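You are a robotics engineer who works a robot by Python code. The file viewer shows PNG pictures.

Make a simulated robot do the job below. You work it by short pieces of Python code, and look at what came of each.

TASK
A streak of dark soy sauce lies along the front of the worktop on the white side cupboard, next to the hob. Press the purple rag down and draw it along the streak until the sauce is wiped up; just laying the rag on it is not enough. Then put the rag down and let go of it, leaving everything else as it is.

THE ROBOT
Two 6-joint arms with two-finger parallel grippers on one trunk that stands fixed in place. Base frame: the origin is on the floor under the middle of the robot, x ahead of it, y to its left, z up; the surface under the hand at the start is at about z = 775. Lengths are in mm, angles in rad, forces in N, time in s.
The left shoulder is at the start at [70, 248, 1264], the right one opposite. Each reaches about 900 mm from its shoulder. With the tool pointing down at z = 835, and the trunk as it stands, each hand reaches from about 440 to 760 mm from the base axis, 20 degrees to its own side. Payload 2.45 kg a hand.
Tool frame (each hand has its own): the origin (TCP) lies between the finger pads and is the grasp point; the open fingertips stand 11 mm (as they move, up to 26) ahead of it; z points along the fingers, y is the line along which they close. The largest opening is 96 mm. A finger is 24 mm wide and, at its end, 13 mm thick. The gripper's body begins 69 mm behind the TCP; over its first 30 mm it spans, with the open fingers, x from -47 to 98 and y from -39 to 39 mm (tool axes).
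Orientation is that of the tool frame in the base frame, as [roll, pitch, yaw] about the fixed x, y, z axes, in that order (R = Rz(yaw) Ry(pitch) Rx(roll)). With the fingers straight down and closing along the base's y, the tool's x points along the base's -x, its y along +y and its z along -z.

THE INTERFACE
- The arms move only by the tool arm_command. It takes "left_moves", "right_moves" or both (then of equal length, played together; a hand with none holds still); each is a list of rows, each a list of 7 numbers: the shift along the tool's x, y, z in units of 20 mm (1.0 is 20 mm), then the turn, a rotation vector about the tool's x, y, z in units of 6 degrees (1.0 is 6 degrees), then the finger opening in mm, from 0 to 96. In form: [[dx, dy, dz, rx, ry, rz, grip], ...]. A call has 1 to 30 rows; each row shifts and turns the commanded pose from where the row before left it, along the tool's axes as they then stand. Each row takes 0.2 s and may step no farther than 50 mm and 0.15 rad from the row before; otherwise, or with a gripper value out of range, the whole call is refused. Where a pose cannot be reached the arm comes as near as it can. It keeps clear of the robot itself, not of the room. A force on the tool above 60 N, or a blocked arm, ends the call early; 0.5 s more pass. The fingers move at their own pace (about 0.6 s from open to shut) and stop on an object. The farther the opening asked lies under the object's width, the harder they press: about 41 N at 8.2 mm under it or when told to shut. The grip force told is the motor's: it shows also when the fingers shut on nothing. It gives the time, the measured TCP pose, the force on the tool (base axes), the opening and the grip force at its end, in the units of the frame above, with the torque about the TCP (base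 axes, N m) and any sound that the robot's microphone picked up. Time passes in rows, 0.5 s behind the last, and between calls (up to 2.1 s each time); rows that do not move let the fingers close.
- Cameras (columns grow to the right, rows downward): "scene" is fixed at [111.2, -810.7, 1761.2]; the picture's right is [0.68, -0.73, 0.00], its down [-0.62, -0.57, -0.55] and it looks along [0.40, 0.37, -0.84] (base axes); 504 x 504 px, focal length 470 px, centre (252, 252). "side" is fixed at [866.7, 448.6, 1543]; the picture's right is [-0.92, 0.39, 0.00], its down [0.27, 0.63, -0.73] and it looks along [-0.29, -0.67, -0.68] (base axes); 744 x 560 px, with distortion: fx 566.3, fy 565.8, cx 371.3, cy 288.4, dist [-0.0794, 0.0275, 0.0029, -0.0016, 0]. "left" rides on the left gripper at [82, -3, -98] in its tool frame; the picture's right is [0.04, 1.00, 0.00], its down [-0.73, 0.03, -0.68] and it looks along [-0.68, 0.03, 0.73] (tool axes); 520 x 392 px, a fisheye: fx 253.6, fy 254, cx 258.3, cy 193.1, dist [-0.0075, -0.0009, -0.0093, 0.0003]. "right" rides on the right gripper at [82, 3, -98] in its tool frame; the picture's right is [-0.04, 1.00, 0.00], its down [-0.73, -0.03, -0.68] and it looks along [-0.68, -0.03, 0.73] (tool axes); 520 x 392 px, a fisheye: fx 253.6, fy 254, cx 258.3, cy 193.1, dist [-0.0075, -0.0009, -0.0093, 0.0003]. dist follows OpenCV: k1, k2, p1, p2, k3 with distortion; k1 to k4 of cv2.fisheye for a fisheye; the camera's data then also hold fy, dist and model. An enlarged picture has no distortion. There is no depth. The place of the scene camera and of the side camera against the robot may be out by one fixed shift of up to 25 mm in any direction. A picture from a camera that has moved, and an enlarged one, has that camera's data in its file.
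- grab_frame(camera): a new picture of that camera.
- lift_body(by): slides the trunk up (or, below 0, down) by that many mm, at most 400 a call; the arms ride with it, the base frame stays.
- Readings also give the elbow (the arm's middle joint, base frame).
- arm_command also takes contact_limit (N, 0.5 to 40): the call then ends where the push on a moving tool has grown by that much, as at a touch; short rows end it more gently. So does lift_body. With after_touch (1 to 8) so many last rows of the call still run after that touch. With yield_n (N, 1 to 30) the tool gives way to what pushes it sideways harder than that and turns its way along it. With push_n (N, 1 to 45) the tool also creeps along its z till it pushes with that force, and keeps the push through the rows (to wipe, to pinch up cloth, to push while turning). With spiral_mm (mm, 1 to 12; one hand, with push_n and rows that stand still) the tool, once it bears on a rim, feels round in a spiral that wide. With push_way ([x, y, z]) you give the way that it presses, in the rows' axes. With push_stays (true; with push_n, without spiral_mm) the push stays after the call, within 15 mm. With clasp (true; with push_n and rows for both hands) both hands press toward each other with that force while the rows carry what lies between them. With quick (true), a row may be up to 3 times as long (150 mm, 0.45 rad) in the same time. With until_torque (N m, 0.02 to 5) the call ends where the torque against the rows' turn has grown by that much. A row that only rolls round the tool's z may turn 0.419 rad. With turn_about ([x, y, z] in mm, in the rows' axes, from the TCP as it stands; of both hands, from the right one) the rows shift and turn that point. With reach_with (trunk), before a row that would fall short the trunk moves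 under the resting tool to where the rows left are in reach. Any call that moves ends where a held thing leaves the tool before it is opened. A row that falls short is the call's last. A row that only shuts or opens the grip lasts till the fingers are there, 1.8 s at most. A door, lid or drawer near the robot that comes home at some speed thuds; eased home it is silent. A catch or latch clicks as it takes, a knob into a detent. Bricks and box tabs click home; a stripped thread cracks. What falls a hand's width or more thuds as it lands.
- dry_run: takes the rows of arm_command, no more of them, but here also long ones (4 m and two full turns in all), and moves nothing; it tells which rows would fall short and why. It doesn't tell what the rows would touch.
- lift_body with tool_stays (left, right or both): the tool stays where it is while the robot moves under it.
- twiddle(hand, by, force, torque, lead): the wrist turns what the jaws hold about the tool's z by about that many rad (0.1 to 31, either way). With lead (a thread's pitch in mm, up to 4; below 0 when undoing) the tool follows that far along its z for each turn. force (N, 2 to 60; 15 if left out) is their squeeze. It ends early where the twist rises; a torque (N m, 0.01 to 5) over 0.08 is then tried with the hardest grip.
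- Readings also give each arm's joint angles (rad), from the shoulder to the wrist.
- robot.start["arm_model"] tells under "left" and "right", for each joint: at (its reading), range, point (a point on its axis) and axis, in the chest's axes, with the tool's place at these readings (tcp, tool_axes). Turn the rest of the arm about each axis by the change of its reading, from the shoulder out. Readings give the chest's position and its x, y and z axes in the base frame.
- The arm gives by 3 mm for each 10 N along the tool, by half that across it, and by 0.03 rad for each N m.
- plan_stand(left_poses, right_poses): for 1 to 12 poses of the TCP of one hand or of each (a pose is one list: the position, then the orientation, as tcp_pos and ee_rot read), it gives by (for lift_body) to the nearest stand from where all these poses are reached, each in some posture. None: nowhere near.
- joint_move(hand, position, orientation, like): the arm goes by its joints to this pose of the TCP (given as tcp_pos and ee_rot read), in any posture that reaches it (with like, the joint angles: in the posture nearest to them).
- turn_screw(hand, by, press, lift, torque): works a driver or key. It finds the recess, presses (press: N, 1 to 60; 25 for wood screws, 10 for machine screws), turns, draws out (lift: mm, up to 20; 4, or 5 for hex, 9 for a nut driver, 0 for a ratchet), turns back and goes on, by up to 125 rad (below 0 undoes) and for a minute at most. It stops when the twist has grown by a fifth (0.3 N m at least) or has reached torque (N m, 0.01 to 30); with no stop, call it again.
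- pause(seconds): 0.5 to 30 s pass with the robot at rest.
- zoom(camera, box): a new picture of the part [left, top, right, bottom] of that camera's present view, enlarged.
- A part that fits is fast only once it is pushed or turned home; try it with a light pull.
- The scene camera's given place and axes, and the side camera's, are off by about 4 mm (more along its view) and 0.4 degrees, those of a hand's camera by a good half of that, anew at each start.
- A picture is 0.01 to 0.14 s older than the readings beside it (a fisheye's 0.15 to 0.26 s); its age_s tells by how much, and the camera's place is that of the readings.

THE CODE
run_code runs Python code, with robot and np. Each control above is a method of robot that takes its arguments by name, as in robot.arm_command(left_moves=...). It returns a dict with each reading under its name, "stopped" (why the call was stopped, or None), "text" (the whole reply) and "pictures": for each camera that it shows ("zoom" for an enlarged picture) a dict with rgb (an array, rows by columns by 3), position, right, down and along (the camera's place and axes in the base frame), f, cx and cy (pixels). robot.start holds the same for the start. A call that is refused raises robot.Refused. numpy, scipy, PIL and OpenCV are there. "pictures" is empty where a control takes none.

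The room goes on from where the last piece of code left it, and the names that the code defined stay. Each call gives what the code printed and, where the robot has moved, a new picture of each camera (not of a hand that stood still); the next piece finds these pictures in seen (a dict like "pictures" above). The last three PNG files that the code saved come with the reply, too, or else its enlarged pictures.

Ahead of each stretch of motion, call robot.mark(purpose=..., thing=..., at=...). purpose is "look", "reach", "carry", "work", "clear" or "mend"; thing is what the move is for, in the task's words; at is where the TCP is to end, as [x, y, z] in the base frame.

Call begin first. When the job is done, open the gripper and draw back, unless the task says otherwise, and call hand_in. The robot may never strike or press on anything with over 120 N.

Request:
begin()

```text
The code runs in /workdir/runs/start0.
time: 0.0
left_tcp_pos: [679.8, 246.9, 1014.4]
left_ee_rot: [3.141, 0.0, 3.141]
left_contact_force: [0.4, 0.6, 0.8]
left_moment: [-0.05, 0.02, 0.02]
left_opening: 96.0
left_grasp_force: 0.0
left_joint angles: [2.035, 0.002, 0.0, 1.18, 0.0, -0.852, -0.002]
left_elbow: [418.8, 249.7, 1402.1]
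right_tcp_pos: [434.3, -504.5, 1076.9]
right_ee_rot: [3.141, 0.0, -3.139]
right_contact_force: [0.4, -0.5, -0.6]
right_moment: [-0.02, -0.02, 0.01]
right_opening: 96.0
right_grasp_force: 0.1
right_joint angles: [2.805, 1.072, 0.0, 1.948, -1.227, -1.075, 0.375]
right_elbow: [160.4, -577.0, 1426.5]
trunk travel left (down, up): [-749.0, 91.0]
chest position: [4.9, -2.3, 1264.7]
chest axes: [[1.0, 0.0004, -0.0039], [-0.0004, 1.0, 0.0015], [0.0039, -0.0015, 1.0]]
at 0 s; pictures: scene, right, left, side
```

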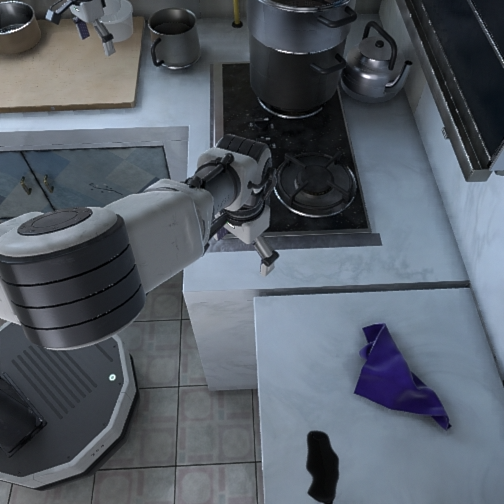

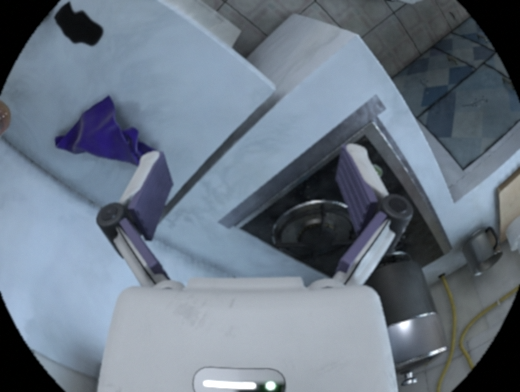

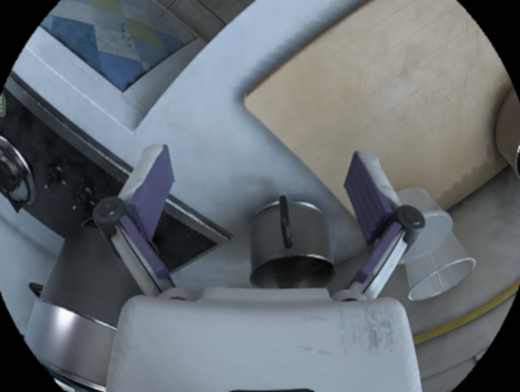

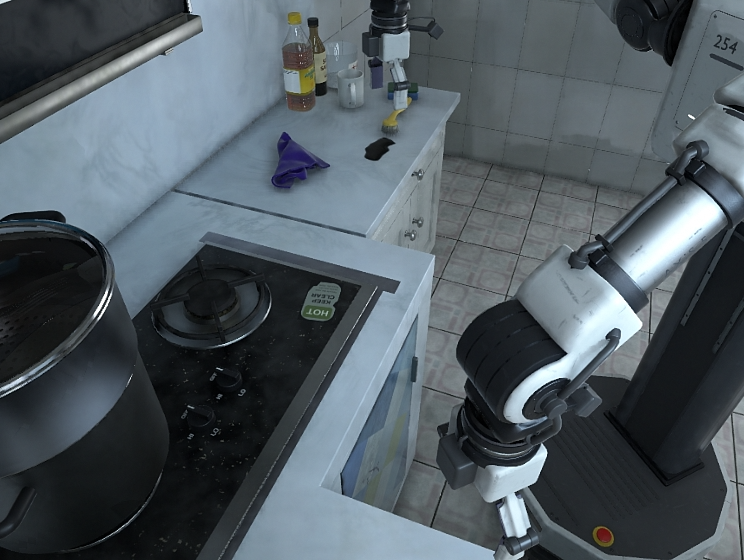

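```python
import json
s=robot.start
for k,p in s['pictures'].items():
    print(k,{a:(b if a!='rgb' else b.shape) for a,b in p.items()})
print(s['arm_model']['right'])
z1=robot.zoom(camera='scene',box=[280,290,494,504])
z2=robot.zoom(camera='side',box=[250,60,450,210])
z3=robot.zoom(camera='right',box=[30,0,210,180])
for z in (z1,z2,z3):
    print({a:(b if a!='rgb' else b.shape) for a,b in z['pictures']['zoom'].items()})
```

```text
scene {'position': array([ 111.2, -810.7, 1761.2]), 'right': array([ 0.6792, -0.734 ,  0.    ]), 'down': array([-0.6154, -0.5695, -0.545 ]), 'along': array([ 0.4   ,  0.3702, -0.8384]), 'f': 469.8, 'cx': 252.0, 'cy': 252.0, 'age_s': 0.098, 'rgb': (504, 504, 3)}
right {'position': array([ 353.1, -501.4, 1175.4]), 'right': array([0.0387, 0.9992, 0.001 ]), 'down': array([ 0.7354, -0.0292,  0.677 ]), 'along': array([ 0.6765, -0.0254, -0.736 ]), 'f': 253.6, 'cx': 258.3, 'cy': 193.1, 'fy': 254.0, 'dist': array([-0.0075, -0.0009, -0.0093,  0.0003]), 'model': 'fisheye', 'age_s': 0.202, 'rgb': (392, 520, 3)}
left {'position': array([ 597.5,  243.5, 1111.6]), 'right': array([-3.900e-02,  9.992e-01,  6.000e-04]), 'down': array([0.7331, 0.0283, 0.6794]), 'along': array([ 0.6789,  0.0269, -0.7337]), 'f': 253.6, 'cx': 258.3, 'cy': 193.1, 'fy': 254.0, 'dist': array([-0.0075, -0.0009, -0.0093,  0.0003]), 'model': 'fisheye', 'age_s': 0.23, 'rgb': (392, 520, 3)}
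side {'position': array([ 866.7,  448.6, 1543. ]), 'right': array([-0.9195,  0.393 ,  0.    ]), 'down': array([ 0.2672,  0.6251, -0.7334]), 'along': array([-0.2883, -0.6744, -0.6798]), 'f': 566.3, 'cx': 371.3, 'cy': 288.4, 'fy': 565.8, 'dist': array([-0.0794,  0.0275,  0.0029, -0.0016,  0.    ]), 'model': 'radial', 'age_s': 0.066, 'rgb': (560, 744, 3)}
{'at': [2.80474, 1.07093, 0.0, 1.94691, -1.22627, -1.07477, 0.37507], 'range': [[-1.15192, 2.96706], [-0.40143, 2.56563], [0.0, 0.0], [0.03491, 2.51327], [-2.86234, 2.86234], [-2.00713, 2.00713], [-3.00197, 3.00197]], 'point': [[65.1, -174.0, 0.8], [65.1, -246.3, 0.9], [82.8, -345.2, 52.1], [153.3, -575.9, 161.5], [250.3, -569.2, 124.0], [424.2, -501.1, 24.3], [424.6, -501.2, -30.7]], 'axis': [[0.0, -1.0, 0.0015], [0.9451, -0.0005, -0.3269], [0.0, 0.0, 0.0], [0.2869, 0.4806, 0.8287], [0.8214, 0.3217, -0.4709], [0.367, -0.9302, 0.0048], [0.007, -0.0023, -1.0]], 'slides': [False, False, False, False, False, False, False], 'tcp': [425.6, -501.6, -182.3], 'tool_axes': [[-1.0, -0.0007, -0.007], [-0.0006, 1.0, -0.0024], [0.007, -0.0023, -1.0]]}
{'position': array([ 111.2, -810.7, 1761.2]), 'right': array([ 0.6792, -0.734 ,  0.    ]), 'down': array([-0.6154, -0.5695, -0.545 ]), 'along': array([ 0.4   ,  0.3702, -0.8384]), 'f': 1106.4, 'cx': -65.9, 'cy': -89.5, 'age_s': 0.098, 'rgb': (504, 504, 3)}
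{'position': array([ 866.7,  448.6, 1543. ]), 'right': array([-0.9195,  0.393 ,  0.    ]), 'down': array([ 0.2672,  0.6251, -0.7334]), 'along': array([-0.2883, -0.6744, -0.6798]), 'f': 2069.8, 'cx': 450.6, 'cy': 851.8, 'age_s': 0.066, 'rgb': (564, 744, 3)}
{'position': array([ 353.1, -501.4, 1175.4]), 'right': array([0.0387, 0.9992, 0.001 ]), 'down': array([ 0.7354, -0.0292,  0.677 ]), 'along': array([ 0.6765, -0.0254, -0.736 ]), 'f': 248.5, 'cx': 532.8, 'cy': 532.8, 'age_s': 0.202, 'rgb': (520, 520, 3)}
at 0 s; pictures: 002_zoom.png, 003_zoom.png, 004_zoom.png
```

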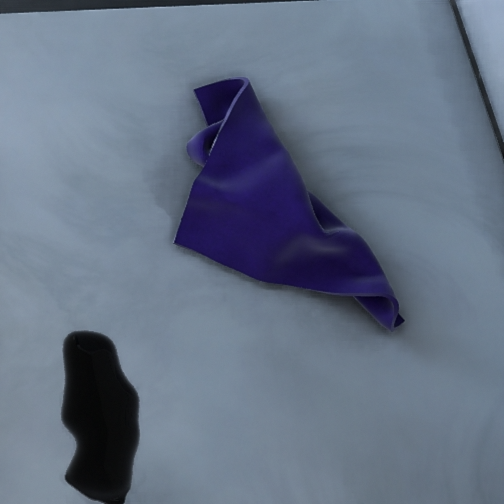

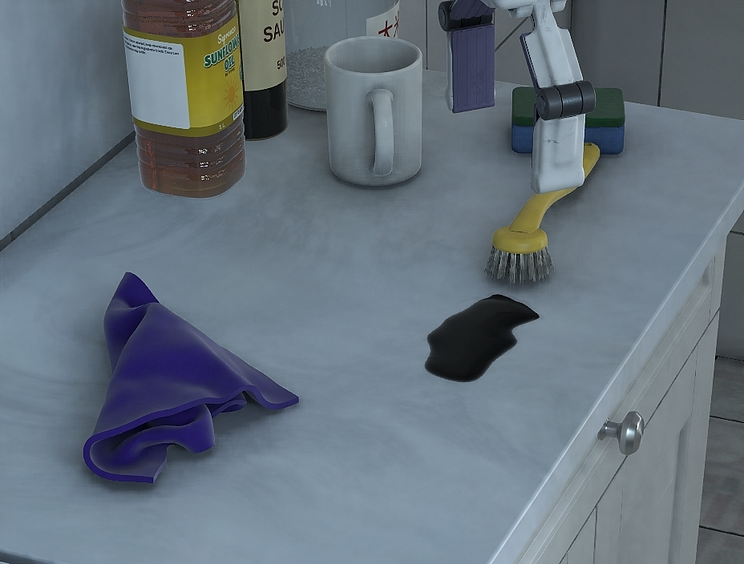

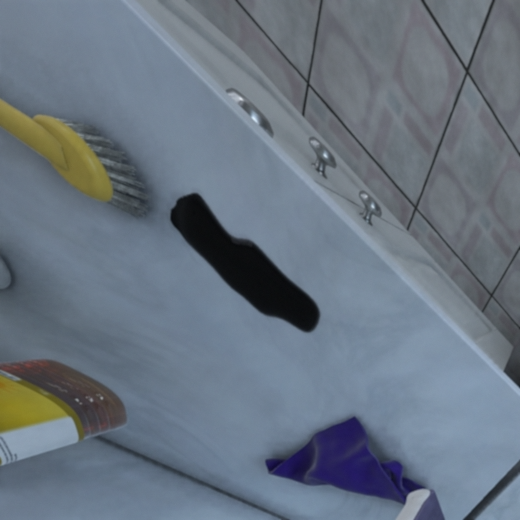

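```python
import cv2
from PIL import Image
Z1,Z2,Z3=[z['pictures']['zoom'] for z in (z1,z2,z3)]
def ray(p,uv):
    u,v=uv
    if 'dist' in p:
        K=np.array([[p['f'],0,p['cx']],[0,p['fy'],p['cy']],[0,0,1.]])
        pt=np.array([[[u,v]]],float)
        if p['model']=='fisheye': x,y=cv2.fisheye.undistortPoints(pt,K,np.array(p['dist'],float))[0,0]
        else: x,y=cv2.undistortPoints(pt,K,np.array(p['dist'],float))[0,0]
    else:
        x=(u-p['cx'])/p['f'];y=(v-p['cy'])/p['f']
    d=x*np.array(p['right'])+y*np.array(p['down'])+np.array(p['along'])
    return np.array(p['position'],float),d/np.linalg.norm(d)
def tri(*obs):
    A=np.zeros((3,3));b=np.zeros(3);rs=[ray(p,uv) for p,uv in obs]
    for o,d in rs:
        M=np.eye(3)-np.outer(d,d);A+=M;b+=M@o
    X=np.linalg.solve(A,b)
    return X.round(1),[round(float(np.linalg.norm(np.cross(X-o,d))),1) for o,d in rs]
def onz(p,uv,z):
    o,d=ray(p,uv);return (o+d*(z-o[2])/d[2]).round(1)
def proj(p,X):
    X=np.atleast_2d(np.array(X,float))-p['position']
    c=np.stack([X@p['right'],X@p['down'],X@p['along']],1)
    if 'dist' in p:
        K=np.array([[p['f'],0,p['cx']],[0,p['fy'],p['cy']],[0,0,1.]])
        if p['model']=='fisheye':
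            r=np.hypot(c[:,0],c[:,1]);th=np.arctan2(r,c[:,2]);k=p['dist']
            td=th*(1+k[0]*th**2+k[1]*th**4+k[2]*th**6+k[3]*th**8)
            return np.stack([p['cx']+p['f']*td*c[:,0]/r,p['cy']+p['fy']*td*c[:,1]/r],1)
        return cv2.projectPoints(c[:,None,:],np.zeros(3),np.zeros(3),K,np.array(p['dist'],float))[0][:,0]
    return np.stack([p['cx']+p['f']*c[:,0]/c[:,2],p['cy']+p['f']*c[:,1]/c[:,2]],1)
P=s['pictures']
print('rag corner',tri((Z1,(175,243)),(Z2,(298,401)),(Z3,(356,417))))
print('rag tip',tri((Z1,(393,330)),(Z2,(130,272)),(Z3,(267,461))))
print('streak corner',tri((Z1,(66,478)),(Z2,(539,317)),(Z3,(197,194))))
print('streak notch',tri((Z1,(76,440)),(Z2,(512,331)),(Z3,(233,237))))
print('cup corner',tri((P['scene'],(254,297)),(P['side'],(366,236)),(P['right'],(275,88))))
print('rag corner2',tri((Z1,(194,90)),(Z2,(153,481))))
za=robot.zoom(camera='scene',box=[340,315,460,435])
zb=robot.zoom(camera='side',box=[250,120,350,195])
zc=robot.zoom(camera='right',box=[50,80,160,190])
```

```text
rag corner (array([ 464.1, -770.5,  787.1]), [2.1, 2.2, 3.0])
rag tip (array([ 524.4, -947. ,  805.1]), [3.0, 9.9, 9.5])
streak corner (array([ 257.7, -817.9,  783.7]), [2.2, 4.3, 6.0])
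streak notch (array([ 284.7, -806.4,  783.7]), [2.5, 4.0, 6.0])
cup corner (array([ 488. , -472.4,  781.1]), [5.4, 3.2, 7.1])
rag corner2 (array([ 589.3, -700.6,  795.8]), [0.8, 0.8])
at 0 s; pictures: 005_zoom.png, 006_zoom.png, 007_zoom.png
```

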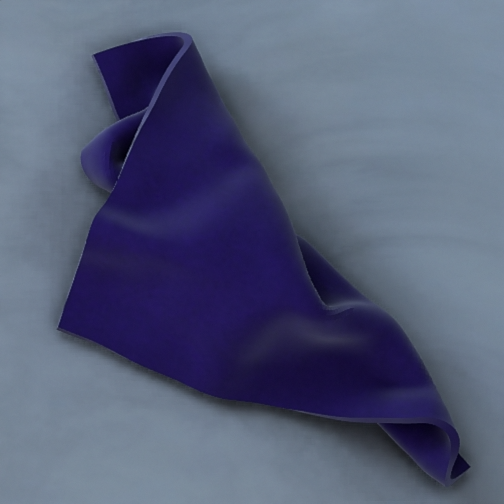

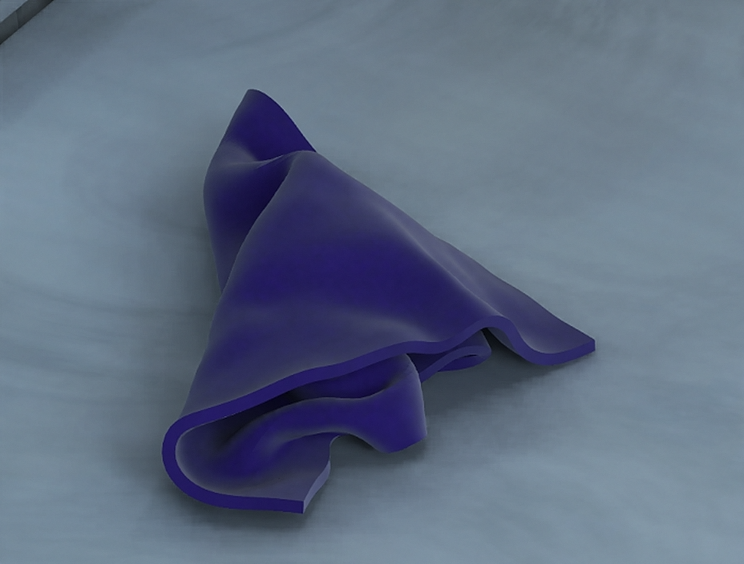

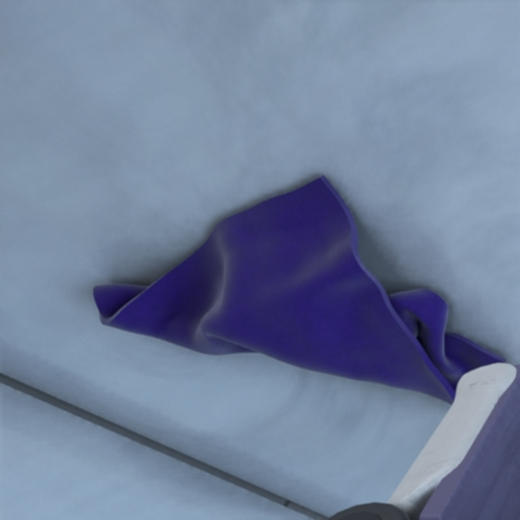

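```python
ZA,ZB,ZC=[z['pictures']['zoom'] for z in (za,zb,zc)]
def ortho(p,z,x0=50,x1=750,y0=-1150,y1=-450,res=1.0,grid=True):
    xs=np.arange(x0,x1,res);ys=np.arange(y1,y0,-res)
    X,Y=np.meshgrid(xs,ys)
    uv=proj(p,np.stack([X.ravel(),Y.ravel(),np.full(X.size,z)],1)).reshape(X.shape+(2,)).astype(np.float32)
    im=cv2.remap(np.ascontiguousarray(p['rgb']).astype(np.uint8),uv[...,0],uv[...,1],cv2.INTER_CUBIC)
    if grid:
        ov=im.copy()
        for x in range(int(np.ceil(x0/50)*50),x1,50):
            c=int((x-x0)/res);cv2.line(ov,(c,0),(c,im.shape[0]),(255,255,0),1)
        for y in range(int(np.ceil(y0/50)*50),y1,50):
            r=int((y1-y)/res);cv2.line(ov,(0,r),(im.shape[1],r),(255,255,0),1)
        im=cv2.addWeighted(ov,.3,im,.7,0)
        for x in range(int(np.ceil(x0/50)*50),x1,50):
            cv2.putText(im,str(x),(int((x-x0)/res)+2,12),0,.4,(255,0,0))
        for y in range(int(np.ceil(y0/50)*50),y1,50):
            cv2.putText(im,str(y),(2,int((y1-y)/res)-2),0,.4,(255,0,0))
    return im
for k in ('scene','side','right'):
    Image.fromarray(ortho(P[k],782)).save(f'o_{k}.png')
print('peak',tri((ZA,(325,308)),(ZB,(300,153)),(ZC,(203,330))))
print('edge bump',tri((ZA,(103,208)),(ZB,(497,318)),(ZC,(354,250))))
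print('corner',tri((ZA,(58,328)),(ZB,(594,340)),(ZC,(323,177))))
print('corner2',tri((ZA,(94,55)),(ZB,(303,502))))
print('loop',tri((ZA,(188,45)),(ZB,(180,420))))
print('brush head',tri((Z2,(520,238)),(Z3,(80,162))))
```

```text
peak (array([ 537.4, -859.4,  833.2]), [2.6, 1.5, 2.9])
edge bump (array([ 504. , -753.1,  819.3]), [10.1, 2.6, 7.7])
corner (array([ 463. , -770.2,  789.9]), [1.7, 1.7, 2.7])
corner2 (array([ 588.7, -700.8,  797.8]), [0.6, 0.6])
loop (array([ 617.8, -735.5,  816. ]), [0.2, 0.2])
brush head (array([ 256. , -852.6,  833.4]), [1.5, 1.5])
at 0 s; pictures: o_scene.png, o_side.png, o_right.png
```

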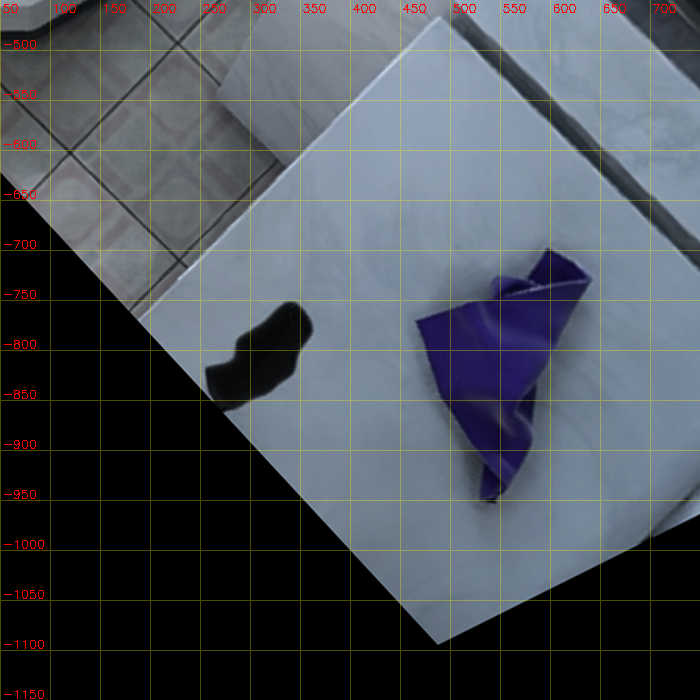

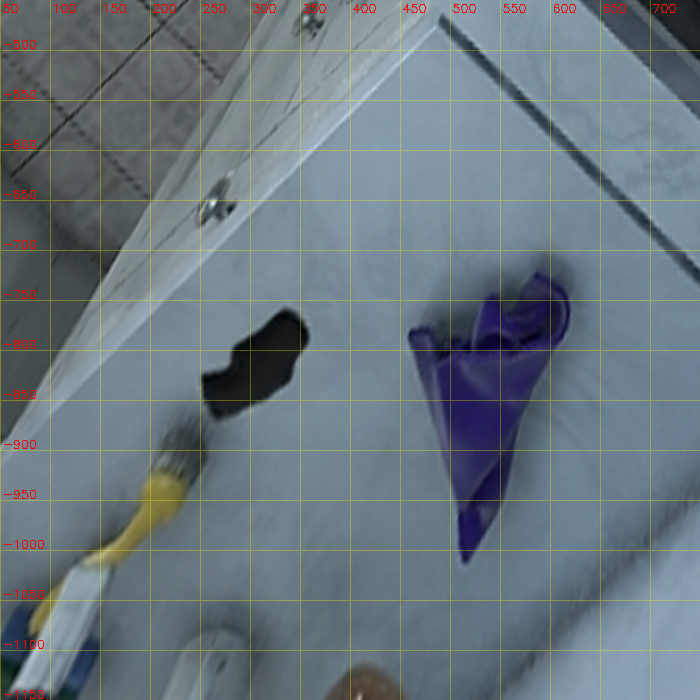

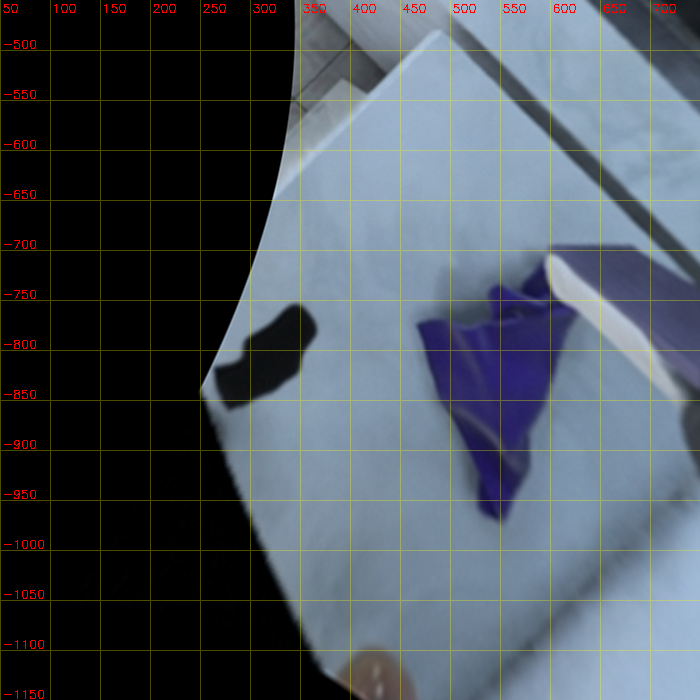

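```python
from scipy.spatial.transform import Rotation as Rot, Slerp
def Rtool(head_deg,lean_deg=0,lean_dir=None):
    # head: direction (deg) of tool -x in base plane; lean: fingers point outward along lean_dir
    R0=Rot.from_euler('z',head_deg,degrees=True)*Rot.from_matrix(np.diag([-1.,1,-1]))
    a=np.radians(head_deg if lean_dir is None else lean_dir)
    ax=np.array([np.sin(a),-np.cos(a),0])
    return Rot.from_rotvec(ax*np.radians(lean_deg))*R0
def pose(p,R): return list(map(float,p))+list(map(float,R.as_euler('xyz')))
print(Rtool(-48,20).as_matrix().round(2))
for lean in (0,10,14,17,20,25,30):
    for g in ([535,-800,803],):
        R=Rtool(-48,lean)
        try:
            r=robot.plan_stand(right_poses=[pose(g,R),pose(np.array(g)-80*R.as_matrix()[:,2],R),pose([352,-762,810],Rtool(-48,0)),pose([262,-850,810],Rtool(-48,0))])
            print(lean,r['text'])
        except robot.Refused as e: print(lean,e)
```

```text
[[-0.63  0.74  0.23]
 [ 0.7   0.67 -0.25]
 [-0.34  0.   -0.94]]
0 by: None
10 by: None
14 by: None
17 by: None
20 by: None
25 by: None
30 by: None
at 0 s; pictures: scene, side
```

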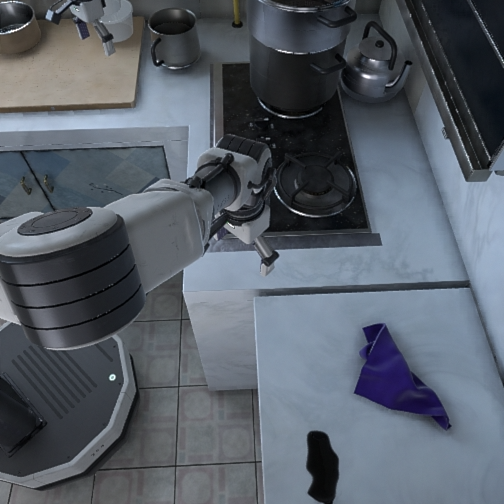

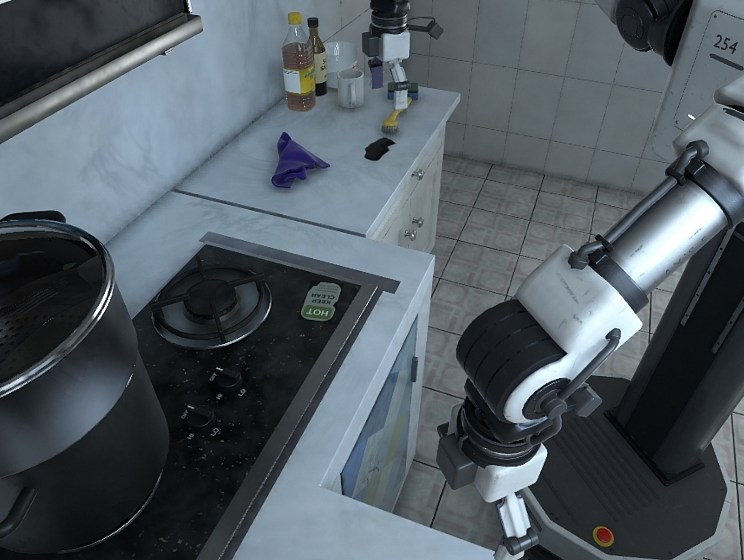

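```python
from scipy.optimize import least_squares
AM=s['arm_model']['right']
print([k for k in s.keys()])
CH=np.array(s['chest position']);CA=np.array(s['chest axes'])
def fk(q,dz=0,AM=AM):
    R=np.eye(3);t=np.zeros(3);pts=[]
    for i in range(7):
        a=np.array(AM['axis'][i]);p=np.array(AM['point'][i])
        pts.append(R@p+t)
        if np.linalg.norm(a)<.5: continue
        Ri=Rot.from_rotvec(a/np.linalg.norm(a)*(q[i]-AM['at'][i])).as_matrix()
        t=t+R@(p-Ri@p);R=R@Ri
    tcp=R@np.array(AM['tcp'])+t
    T=R@np.array(AM['tool_axes']).T
    f=lambda x:CA.T@x+CH+[0,0,dz]
    return f(tcp),CA.T@T,[f(p) for p in pts]
print(fk(AM['at'])[:2])
idx=[0,1,3,4,5,6]
lo=np.array([AM['range'][i][0] for i in idx]);hi=np.array([AM['range'][i][1] for i in idx])
def ik(p,R,dz=0,q0=None):
    q0=np.array(AM['at'] if q0 is None else q0)
    def full(x): q=np.zeros(7);q[idx]=x;return q
    def res(x):
        t,T,_=fk(full(x),dz)
        return np.r_[t-p,300*(Rot.from_matrix(T)*R.inv()).as_rotvec()]
    r=least_squares(res,np.clip(q0[idx],lo+1e-3,hi-1e-3),bounds=(lo,hi))
    return full(r.x),np.linalg.norm(r.fun)
for dz in (0,-100,-200,-280):
    for lean in (0,15,20,25,30,40):
        q,e=ik(np.array([535,-800,803]),Rtool(-48,lean),dz)
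        print(dz,lean,q.round(2),round(e,1))
for g in ([352,-762,810],[262,-850,810]):
    for dz in (0,-100,-200,-280):
        q,e=ik(np.array(g),Rtool(-48,0),dz);print(g,dz,q.round(2),round(e,1))
    print(robot.plan_stand(right_poses=[pose(g,Rtool(-48,0))])['text'])
for lean in (0,10,20,30,40):
    print(lean,robot.plan_stand(right_poses=[pose([535,-800,803],Rtool(-48,lean))])['text'])
```

```text
['stopped', 'text', 'time', 'left_tcp_pos', 'left_ee_rot', 'left_contact_force', 'left_moment', 'left_opening', 'left_grasp_force', 'left_joint angles', 'left_elbow', 'right_tcp_pos', 'right_ee_rot', 'right_contact_force', 'right_moment', 'right_opening', 'right_grasp_force', 'right_joint angles', 'right_elbow', 'trunk travel left (down, up)', 'chest position', 'chest axes', 'pictures', 'arm_model']
(array([ 429.98967, -503.45631, 1079.98776]), array([[-1.00002702e+00, -1.00936000e-03,  3.10092000e-03],
       [-1.08950000e-03,  1.00000336e+00, -7.97200000e-04],
       [-3.10105000e-03, -8.97660000e-04, -1.00003075e+00]]))
0 0 [ 1.17  0.8   0.    0.18  0.32 -1.01 -0.07] 63.6
0 15 [ 1.13  0.79  0.    0.18  0.38 -0.8  -0.09] 24.3
0 20 [ 1.11  0.79  0.    0.18  0.4  -0.72 -0.1 ] 12.3
0 25 [ 1.09  0.78  0.    0.18  0.44 -0.63 -0.11] 1.0
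0 30 [ 1.29  0.8   0.    0.52 -2.69  0.35  2.87] 0.0
0 40 [ 1.37  0.81  0.    0.75 -1.31  0.09  1.44] 0.0
-100 0 [ 1.36  0.85  0.    0.18  0.16 -1.18 -0.05] 39.9
-100 15 [ 1.45  0.85  0.    0.35  0.12 -0.88 -0.06] 0.0
-100 20 [ 1.63  0.89  0.    0.64 -0.05 -0.62 -0.02] 0.0
-100 25 [ 1.72  0.91  0.    0.8  -0.18 -0.43  0.05] 0.0
-100 30 [ 1.77  0.93  0.    0.91 -0.37 -0.27  0.2 ] 0.0
-100 40 [ 2.97  1.88  0.    1.39 -2.42 -0.75  0.94] 67.3
-200 0 [ 1.58  0.87  0.    0.18 -0.01 -1.34 -0.03] 27.7
-200 15 [ 1.9   0.92  0.    0.66 -0.31 -0.87  0.08] 0.0
-200 20 [ 2.01  0.96  0.    0.83 -0.49 -0.7   0.19] 0.0
-200 25 [ 2.1   1.    0.    0.96 -0.71 -0.56  0.35] 0.0
-200 30 [ 2.16  1.03  0.    1.07 -0.98 -0.46  0.57] 0.0
-200 40 [ 2.24  1.1   0.    1.23 -1.73 -0.35  1.24] 0.0
-280 0 [ 1.75  0.87  0.    0.18 -0.14 -1.46 -0.02] 26.2
-280 15 [ 2.11  0.94  0.    0.69 -0.49 -1.    0.14] 0.0
-280 20 [ 2.23  0.98  0.    0.86 -0.68 -0.85  0.27] 0.0
-280 25 [ 2.33  1.02  0.    1.   -0.89 -0.73  0.42] 0.0
-280 30 [ 2.41  1.06  0.    1.11 -1.12 -0.65  0.6 ] 0.0
-280 40 [ 2.53  1.16  0.    1.28 -1.66 -0.57  1.01] 0.0
[352, -762, 810] 0 [ 1.66  1.1   0.    0.98 -0.13 -0.64 -0.16] 0.0
[352, -762, 810] -100 [ 2.41  1.42  0.    1.19 -1.13 -0.95  0.37] 0.0
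[352, -762, 810] -200 [ 2.97  1.57  0.    1.17 -1.5  -1.45  0.44] 19.1
[352, -762, 810] -280 [ 2.97  1.42  0.    1.13 -1.35 -1.53  0.4 ] 26.4
by: -100.0
[262, -850, 810] 0 [ 2.97  1.91  0.    0.75 -1.68 -1.18  0.01] 14.5
[262, -850, 810] -100 [ 2.48  1.57  0.    0.85 -1.1  -1.1   0.  ] 3.0
[262, -850, 810] -200 [ 2.9   1.57  0.    0.73 -1.39 -1.46 -0.01] 26.6
[262, -850, 810] -280 [ 2.97  1.46  0.    0.69 -1.36 -1.6  -0.04] 31.0
by: None
0 by: None
10 by: None
20 by: -200.0
30 by: -200.0
40 by: -300.0
at 0 s; pictures: scene, side
```

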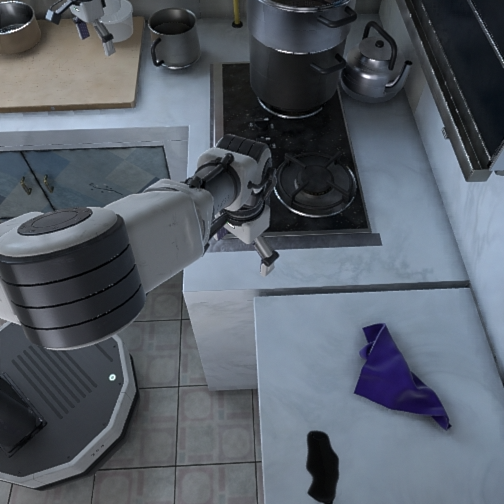

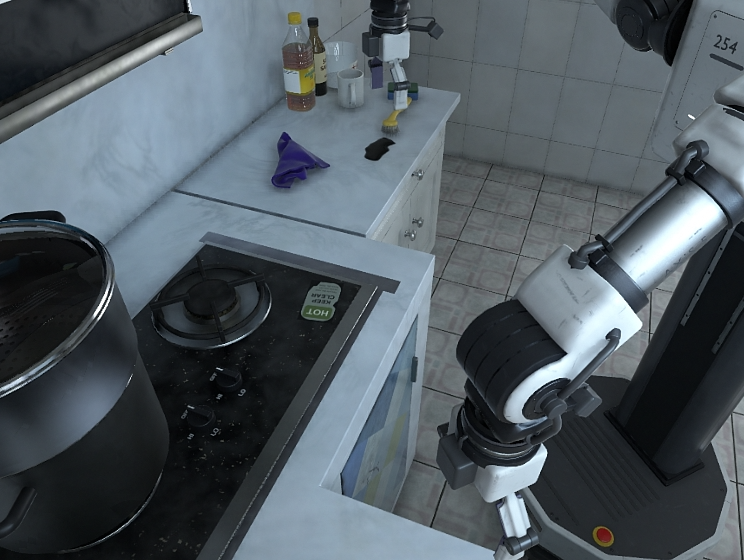

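```python
q0=[1.6,1.0,0,0.8,-0.1,-0.7,0]
for dz in (0,-40,-70,-100,-130):
    for g in ([400,-720,810],[310,-802,810],[262,-845,810],[262,-845,900]):
        q,e=ik(np.array(g),Rtool(-48,0),dz,q0);print(dz,g,q.round(2),round(e,1))
for dz in (-100,-130,-160,-200):
    for lean in (10,13,16,19):
        q,e=ik(np.array([532,-797,800]),Rtool(-48,lean),dz,q0)
        print(dz,lean,q.round(2),round(e,1))
print('left mug handle',tri((P['scene'],(155,45)),(P['left'],(286,232))))
print('left mug rim',tri((P['scene'],(173,21)),(P['left'],(293,273))))
print('wall', onz(P['scene'],(470,288),782),onz(P['scene'],(503,372),782),onz(P['side'],(173,190),782),onz(P['side'],(285,95),782))
print('brush', onz(Z2,(519,275),782), onz(Z2,(519,287),782),onz(Z3,(148,210),782))
print('mug', onz(Z2,(375,172),782),'oil',onz(Z2,(190,180),782))
```

```text
0 [400, -720, 810] [ 1.69  1.01  0.    1.05 -0.18 -0.59 -0.02] 0.0
0 [310, -802, 810] [ 1.55  1.15  0.    0.85  0.03 -0.72 -0.34] 0.0
0 [262, -845, 810] [ 1.29  1.17  0.    0.61  0.34 -0.87 -0.54] 0.0
0 [262, -845, 900] [ 2.45  1.57  0.    0.88 -1.09 -1.06  0.02] 2.4
-40 [400, -720, 810] [ 1.89  1.09  0.    1.15 -0.49 -0.64  0.18] 0.0
-40 [310, -802, 810] [ 1.87  1.27  0.    0.96 -0.42 -0.74 -0.1 ] 0.0
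-40 [262, -845, 810] [ 1.67  1.29  0.    0.77 -0.13 -0.83 -0.37] 0.0
-40 [262, -845, 900] [ 2.6   1.57  0.    0.82 -1.17 -1.21  0.01] 15.7
-70 [400, -720, 810] [ 2.05  1.15  0.    1.2  -0.71 -0.71  0.31] 0.0
-70 [310, -802, 810] [ 2.17  1.39  0.    1.03 -0.83 -0.85  0.1 ] 0.0
-70 [262, -845, 810] [ 2.04  1.42  0.    0.86 -0.61 -0.89 -0.15] 0.0
-70 [262, -845, 900] [ 2.72  1.57  0.    0.78 -1.26 -1.32  0.  ] 23.2
-100 [400, -720, 810] [ 2.22  1.22  0.    1.25 -0.9  -0.8   0.42] 0.0
-100 [310, -802, 810] [ 2.59  1.57  0.    1.05 -1.27 -1.11  0.25] 4.5
-100 [262, -845, 810] [ 2.49  1.57  0.    0.86 -1.11 -1.1   0.01] 6.1
-100 [262, -845, 900] [ 2.85  1.57  0.    0.75 -1.35 -1.43 -0.  ] 28.6
-130 [400, -720, 810] [ 2.39  1.28  0.    1.29 -1.06 -0.93  0.5 ] 0.0
-130 [310, -802, 810] [ 2.69  1.57  0.    1.02 -1.32 -1.21  0.24] 14.3
-130 [262, -845, 810] [ 2.6   1.57  0.    0.82 -1.17 -1.21  0.01] 15.7
-130 [262, -845, 900] [ 2.97  1.56  0.    0.73 -1.43 -1.52 -0.01] 31.8
-100 10 [ 1.34  0.84  0.    0.18  0.19 -1.05 -0.06] 8.7
-100 13 [ 1.33  0.84  0.    0.18  0.2  -1.01 -0.06] 0.4
-100 16 [ 1.54  0.87  0.    0.51  0.04 -0.77 -0.05] 0.0
-100 19 [ 1.63  0.89  0.    0.64 -0.04 -0.63 -0.02] 0.0
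-130 10 [ 1.4   0.86  0.    0.18  0.14 -1.1  -0.05] 3.3
-130 13 [ 1.58  0.87  0.    0.45  0.   -0.9  -0.04] 0.0
-130 16 [ 1.69  0.9   0.    0.61 -0.11 -0.75 -0.  ] 0.0
-130 19 [ 1.76  0.91  0.    0.73 -0.2  -0.64  0.05] 0.0
-160 10 [ 1.55  0.87  0.    0.3   0.02 -1.09 -0.04] 0.0
-160 13 [ 1.72  0.9   0.    0.55 -0.13 -0.89  0.  ] 0.0
-160 16 [ 1.81  0.92  0.    0.68 -0.23 -0.77  0.05] 0.0
-160 19 [ 1.87  0.94  0.    0.78 -0.34 -0.66  0.12] 0.0
-200 10 [ 1.75  0.89  0.    0.44 -0.14 -1.07 -0.  ] 0.0
-200 13 [ 1.87  0.92  0.    0.62 -0.27 -0.92  0.06] 0.0
-200 16 [ 1.95  0.94  0.    0.74 -0.38 -0.81  0.12] 0.0
-200 19 [ 2.01  0.96  0.    0.84 -0.49 -0.71  0.19] 0.0
left mug handle (array([867.1, 292.4, 902.6]), [4.7, 4.7])
left mug rim (array([968. , 318.5, 916.5]), [11.1, 11.1])
wall [ 854.4 -826.3  782. ] [ 717.9 -978.4  782. ] [ 853.  -828.7  782. ] [  439.  -1252.6   782. ]
brush [ 237.4 -889.   782. ] [ 245.4 -871.3  782. ] [ 270.7 -874.8  782. ]
mug [  272.9 -1101.5   782. ] oil [  420.1 -1147.9   782. ]
at 0 s; pictures: none, as the robot has not moved
```

```python
def cur(r): return np.array(r['right_tcp_pos'],float),Rot.from_euler('xyz',r['right_ee_rot'])
def rows_from(p0,R0,poses):
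    rows=[];p,R=np.array(p0,float),R0
    for pn,Rn,g in poses:
        d=R.inv().apply(np.array(pn)-p)/20
        w=np.degrees((R.inv()*Rn).as_rotvec())/6
        rows.append([float(x) for x in (*d,*w,g)]);p,R=np.array(pn,float),Rn
    return rows
def ease(n):
    t=np.arange(1,n+1)/n; return 0.5*t+0.5*(3*t**2-2*t**3)
def seg(p0,R0,p1,R1,n,g0,g1,via=None):
    sl=Slerp([0,1],Rot.concatenate([R0,R1]));p0=np.array(p0,float);p1=np.array(p1,float);out=[]
    for t in ease(n):
        t=min(t,1.)
        p=p0+(p1-p0)*t if via is None else (1-t)**2*p0+2*t*(1-t)*np.array(via,float)+t*t*p1
        out.append((p,sl(t),g0+(g1-g0)*t))
    return out
def show(r):
    for k in ('stopped','time','right_tcp_pos','right_ee_rot','right_contact_force','right_moment','right_opening','right_grasp_force','right_joint angles','left_tcp_pos','chest position'): print(k,r.get(k))
Rg=Rtool(-48,18);G=np.array([537,-796,805.]);zt=Rg.as_matrix()[:,2]
robot.mark(purpose='reach',thing='purple rag',at=G.tolist())
r=robot.lift_body(by=-150);show(r)
p,R=cur(r)
pre=G-70*zt
rows=rows_from(p,R,seg(p,R,pre,Rg,11,96,72,via=[495,-720,925]))
print(robot.dry_run(right_moves=rows+[[0,0,3.5,0,0,0,72],[0,0,.6,0,0,0,72]])['text'])
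```

```text
stopped None
time 2.4
right_tcp_pos [432.6, -504.0, 927.6]
right_ee_rot [3.139, -0.002, -3.139]
right_contact_force [-0.2, 0.3, 0.0]
right_moment [0.01, -0.02, 0.0]
right_opening 96.0
right_grasp_force 0.0
right_joint angles [2.805, 1.066, 0.0, 1.946, -1.22, -1.075, 0.372]
left_tcp_pos [678.0, 246.5, 865.4]
chest position [5.0, -3.1, 1113.5]
every row is in reach
at 2 s; pictures: scene, right, left, side
```

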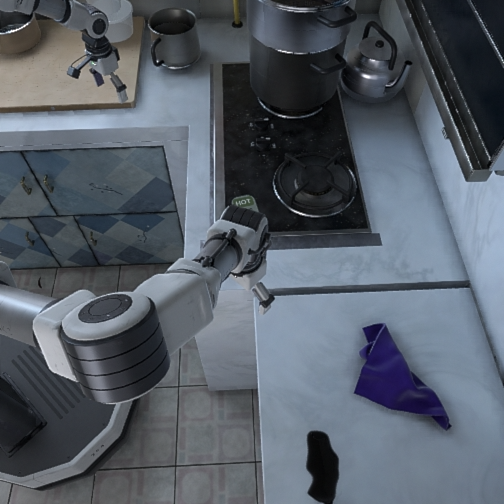

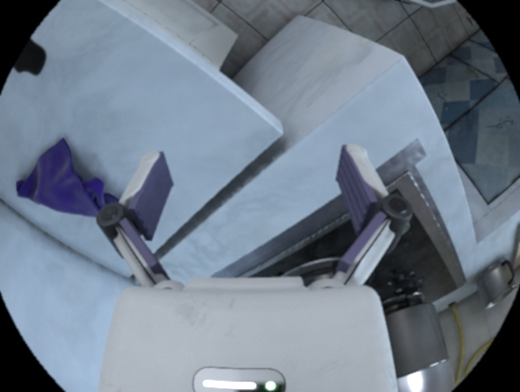

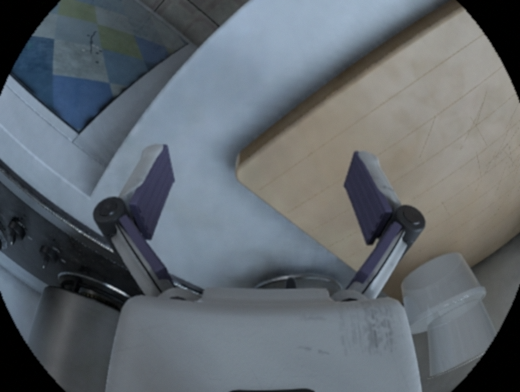

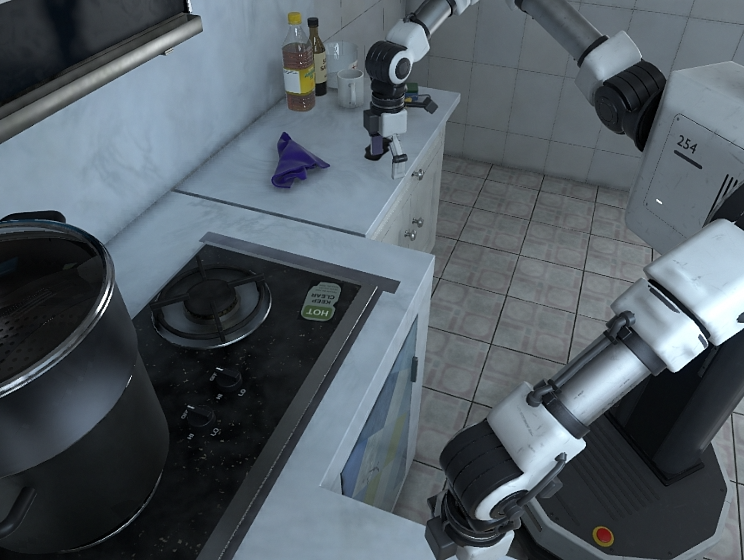

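```python
S1=dict(seen)
r=robot.arm_command(right_moves=rows);show(r)
```

```text
stopped None
time 5.3
right_tcp_pos [524.1, -781.7, 872.2]
right_ee_rot [3.138, 0.312, 2.303]
right_contact_force [-0.1, 0.3, -0.6]
right_moment [0.0, -0.01, 0.01]
right_opening 73.0
right_grasp_force 0.1
right_joint angles [2.211, 1.016, 0.0, 0.998, -0.749, -0.74, 0.356]
left_tcp_pos [678.1, 246.4, 865.2]
chest position [4.0, -2.0, 1113.5]
at 5 s; pictures: scene, right, side
```

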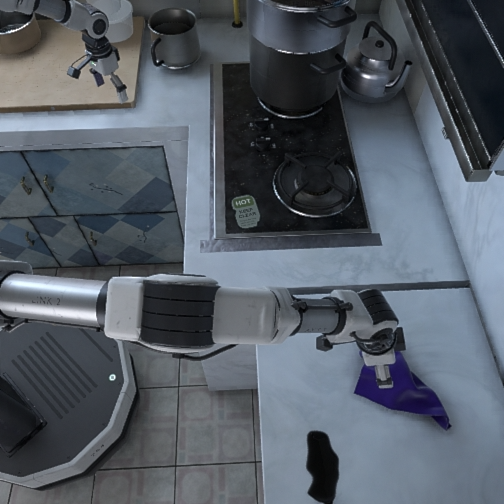

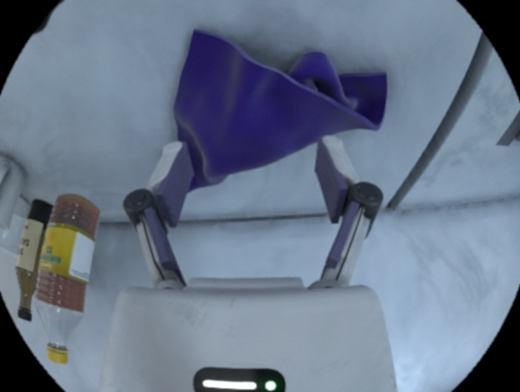

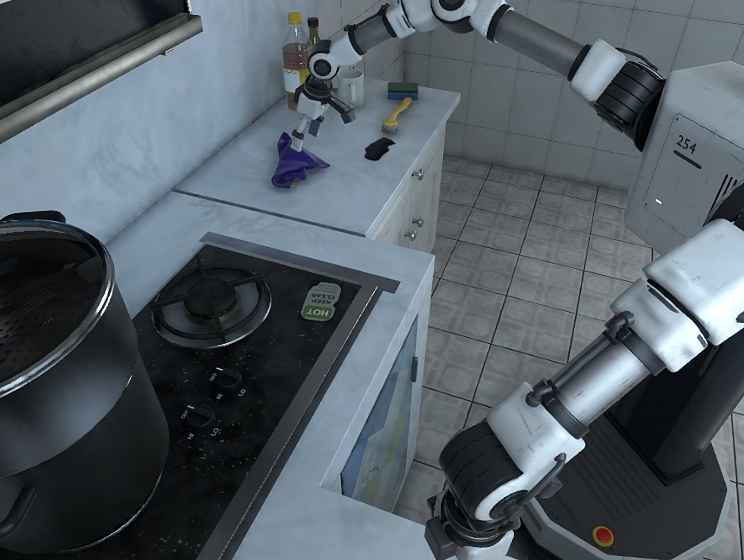

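```python
S2=dict(seen)
p,R=cur(r)
zd=robot.zoom(camera='right',box=[150,10,400,210])['pictures']['zoom']
im=np.ascontiguousarray(zd['rgb']).copy()
for adv,col in ((0,(255,255,255)),(40,(0,255,0)),(65,(255,255,0))):
    for sg in (-1,1):
        pts=[p+R.apply([x,sg*y,20+adv]) for x,y in ((-12,36),(12,36),(12,49),(-12,49))]
        cv2.polylines(im,[proj(zd,pts).round().astype(np.int32)],True,col,1)
Image.fromarray(im).resize((im.shape[1]*2,im.shape[0]*2)).save('ov.png')
print('corner',tri((S2['right'],(194,30)),(ZC,(323,177)),(S1['right'],(64,137))), tri((S2['right'],(194,30)),(ZA,(58,328))),tri((S2['right'],(194,30)),(ZB,(594,340))))
print('corner2',tri((S2['right'],(386,73)),(ZA,(94,55)),(ZB,(303,502))))
print('cup corner',tri((P['right'],(275,88)),(S1['right'],(284,134))))
```

```text
corner (array([ 468.4, -780. ,  771.6]), [1.8, 1.5, 1.0]) (array([ 464.5, -772.3,  787.4]), [1.2, 1.2]) (array([ 463.6, -769.6,  792.3]), [1.7, 1.7])
corner2 (array([ 587. , -704.9,  794. ]), [5.6, 5.6, 0.7])
cup corner (array([ 485.8, -479.5,  788.9]), [0.4, 0.4])
at 5 s; pictures: ov.png
```

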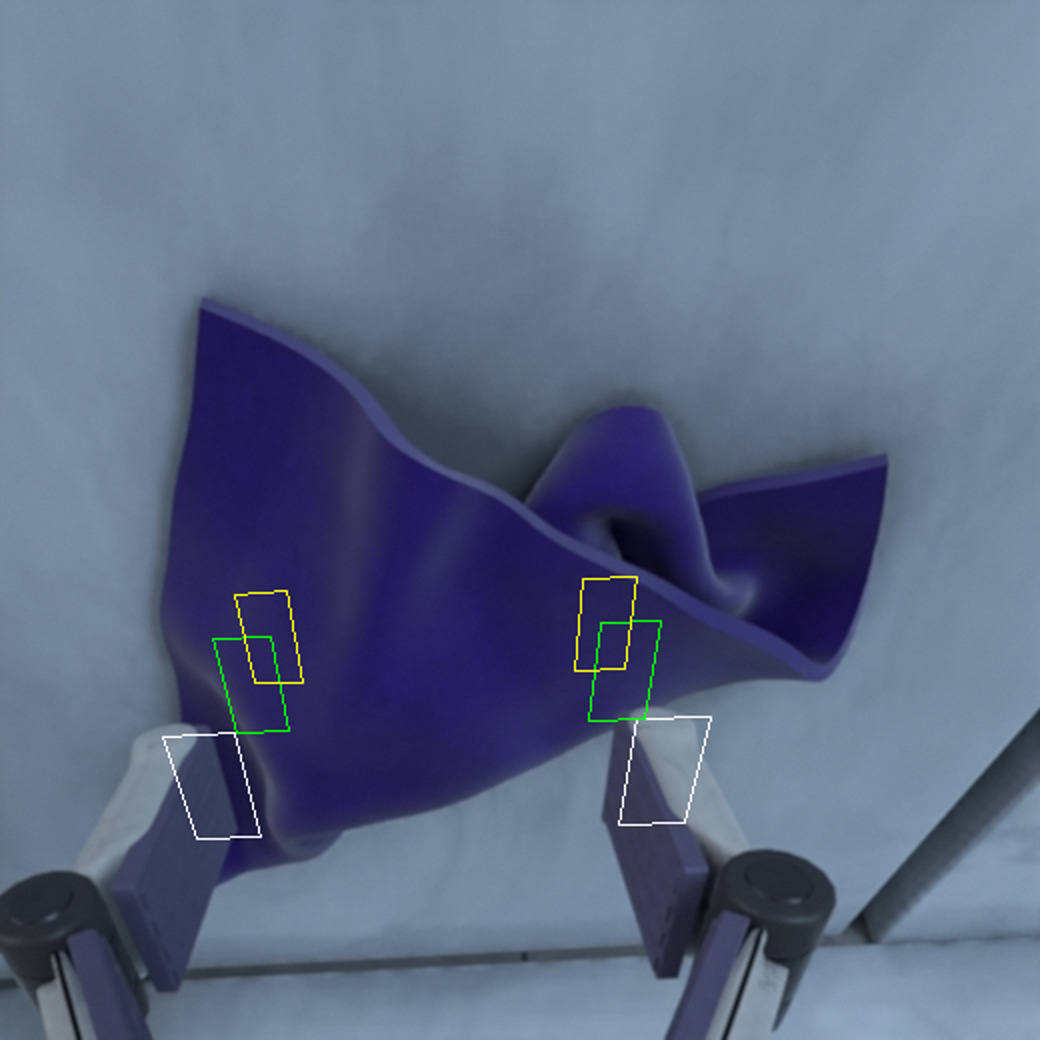

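```python
rows=[[0,0,.25,0,0,0,72]]*10+[[0,0,.15,0,0,0,72]]*8
r=robot.arm_command(right_moves=rows,contact_limit=5);show(r);print(r['text'][-300:])
```

```text
stopped stopped in row 18 (right hand): the force on the tool changed by as much as was asked; the commanded pose now lies on the row's line, as far along as the tool got
time 9.9
right_tcp_pos [539.0, -798.8, 804.0]
right_ee_rot [3.135, 0.313, 2.302]
right_contact_force [-1.0, 0.1, 2.4]
right_moment [0.08, -0.04, 0.04]
right_opening 71.9
right_grasp_force 0.7
right_joint angles [1.829, 0.925, 0.0, 0.724, -0.258, -0.7, 0.07]
left_tcp_pos [678.1, 246.4, 864.9]
chest position [3.9, -1.5, 1113.5]
own, up): [-598.0, 242.0]
chest position: [3.9, -1.5, 1113.5]
chest axes: [[1.0, 0.0, -0.004], [0.0, 1.0, 0.0015], [0.004, -0.0015, 1.0]]
stopped in row 18 (right hand): the force on the tool changed by as much as was asked; the commanded pose now lies on the row's line, as far along as the tool got
at 10 s; pictures: scene, right, side
```

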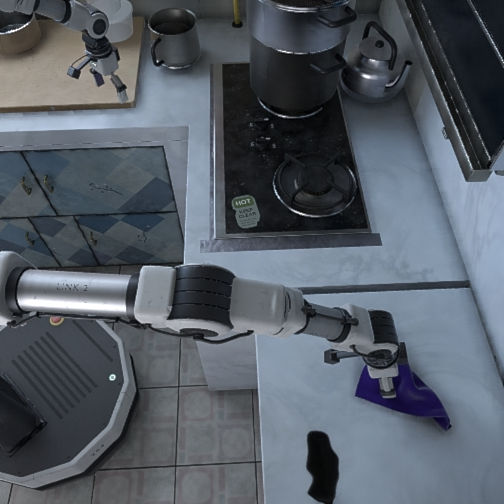

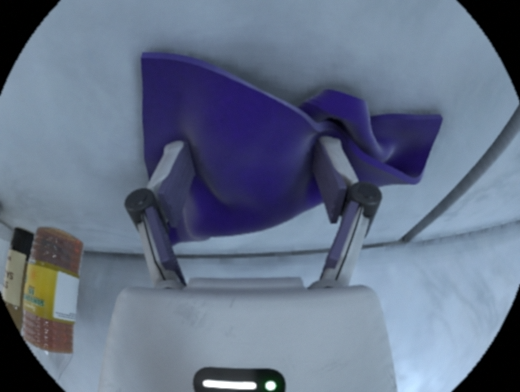

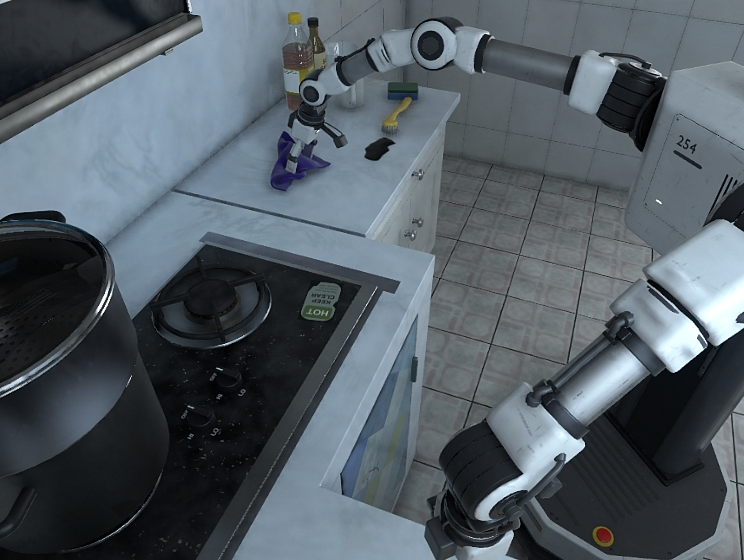

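```python
rows=[[0,0,-.08,0,0,0,60],[0,0,-.08,0,0,0,48],[0,0,-.05,0,0,0,36],[0,0,-.02,0,0,0,24],[0,0,0,0,0,0,12],[0,0,0,0,0,0,0],[0,0,0,0,0,0,0]]
r=robot.arm_command(right_moves=rows,push_n=4);show(r);print(r['text'][-300:])
robot.zoom(camera='side',box=[250,110,370,200]);robot.zoom(camera='right',box=[130,20,400,240])
```

```text
stopped None
time 12.5
right_tcp_pos [538.1, -799.4, 809.2]
right_ee_rot [3.133, 0.319, 2.295]
right_contact_force [0.1, 0.9, 4.4]
right_moment [0.09, -0.06, -0.08]
right_opening 15.5
right_grasp_force 40.9
right_joint angles [1.862, 0.932, 0.0, 0.752, -0.3, -0.689, 0.099]
left_tcp_pos [678.1, 246.6, 865.0]
chest position [4.4, -0.7, 1114.0]
 0.932, 0.0, 0.752, -0.3, -0.689, 0.099]
right_elbow: [290.5, -551.0, 1148.8]
right joints allow a turn about the tool's z of: [2.793, -2.967]
trunk travel left (down, up): [-598.0, 242.0]
chest position: [4.4, -0.7, 1114.0]
chest axes: [[1.0, 0.0, -0.004], [0.0, 1.0, 0.0013], [0.004, -0.0013, 1.0]]
at 13 s; pictures: scene, right, side, 033_zoom.png, 034_zoom.png
```

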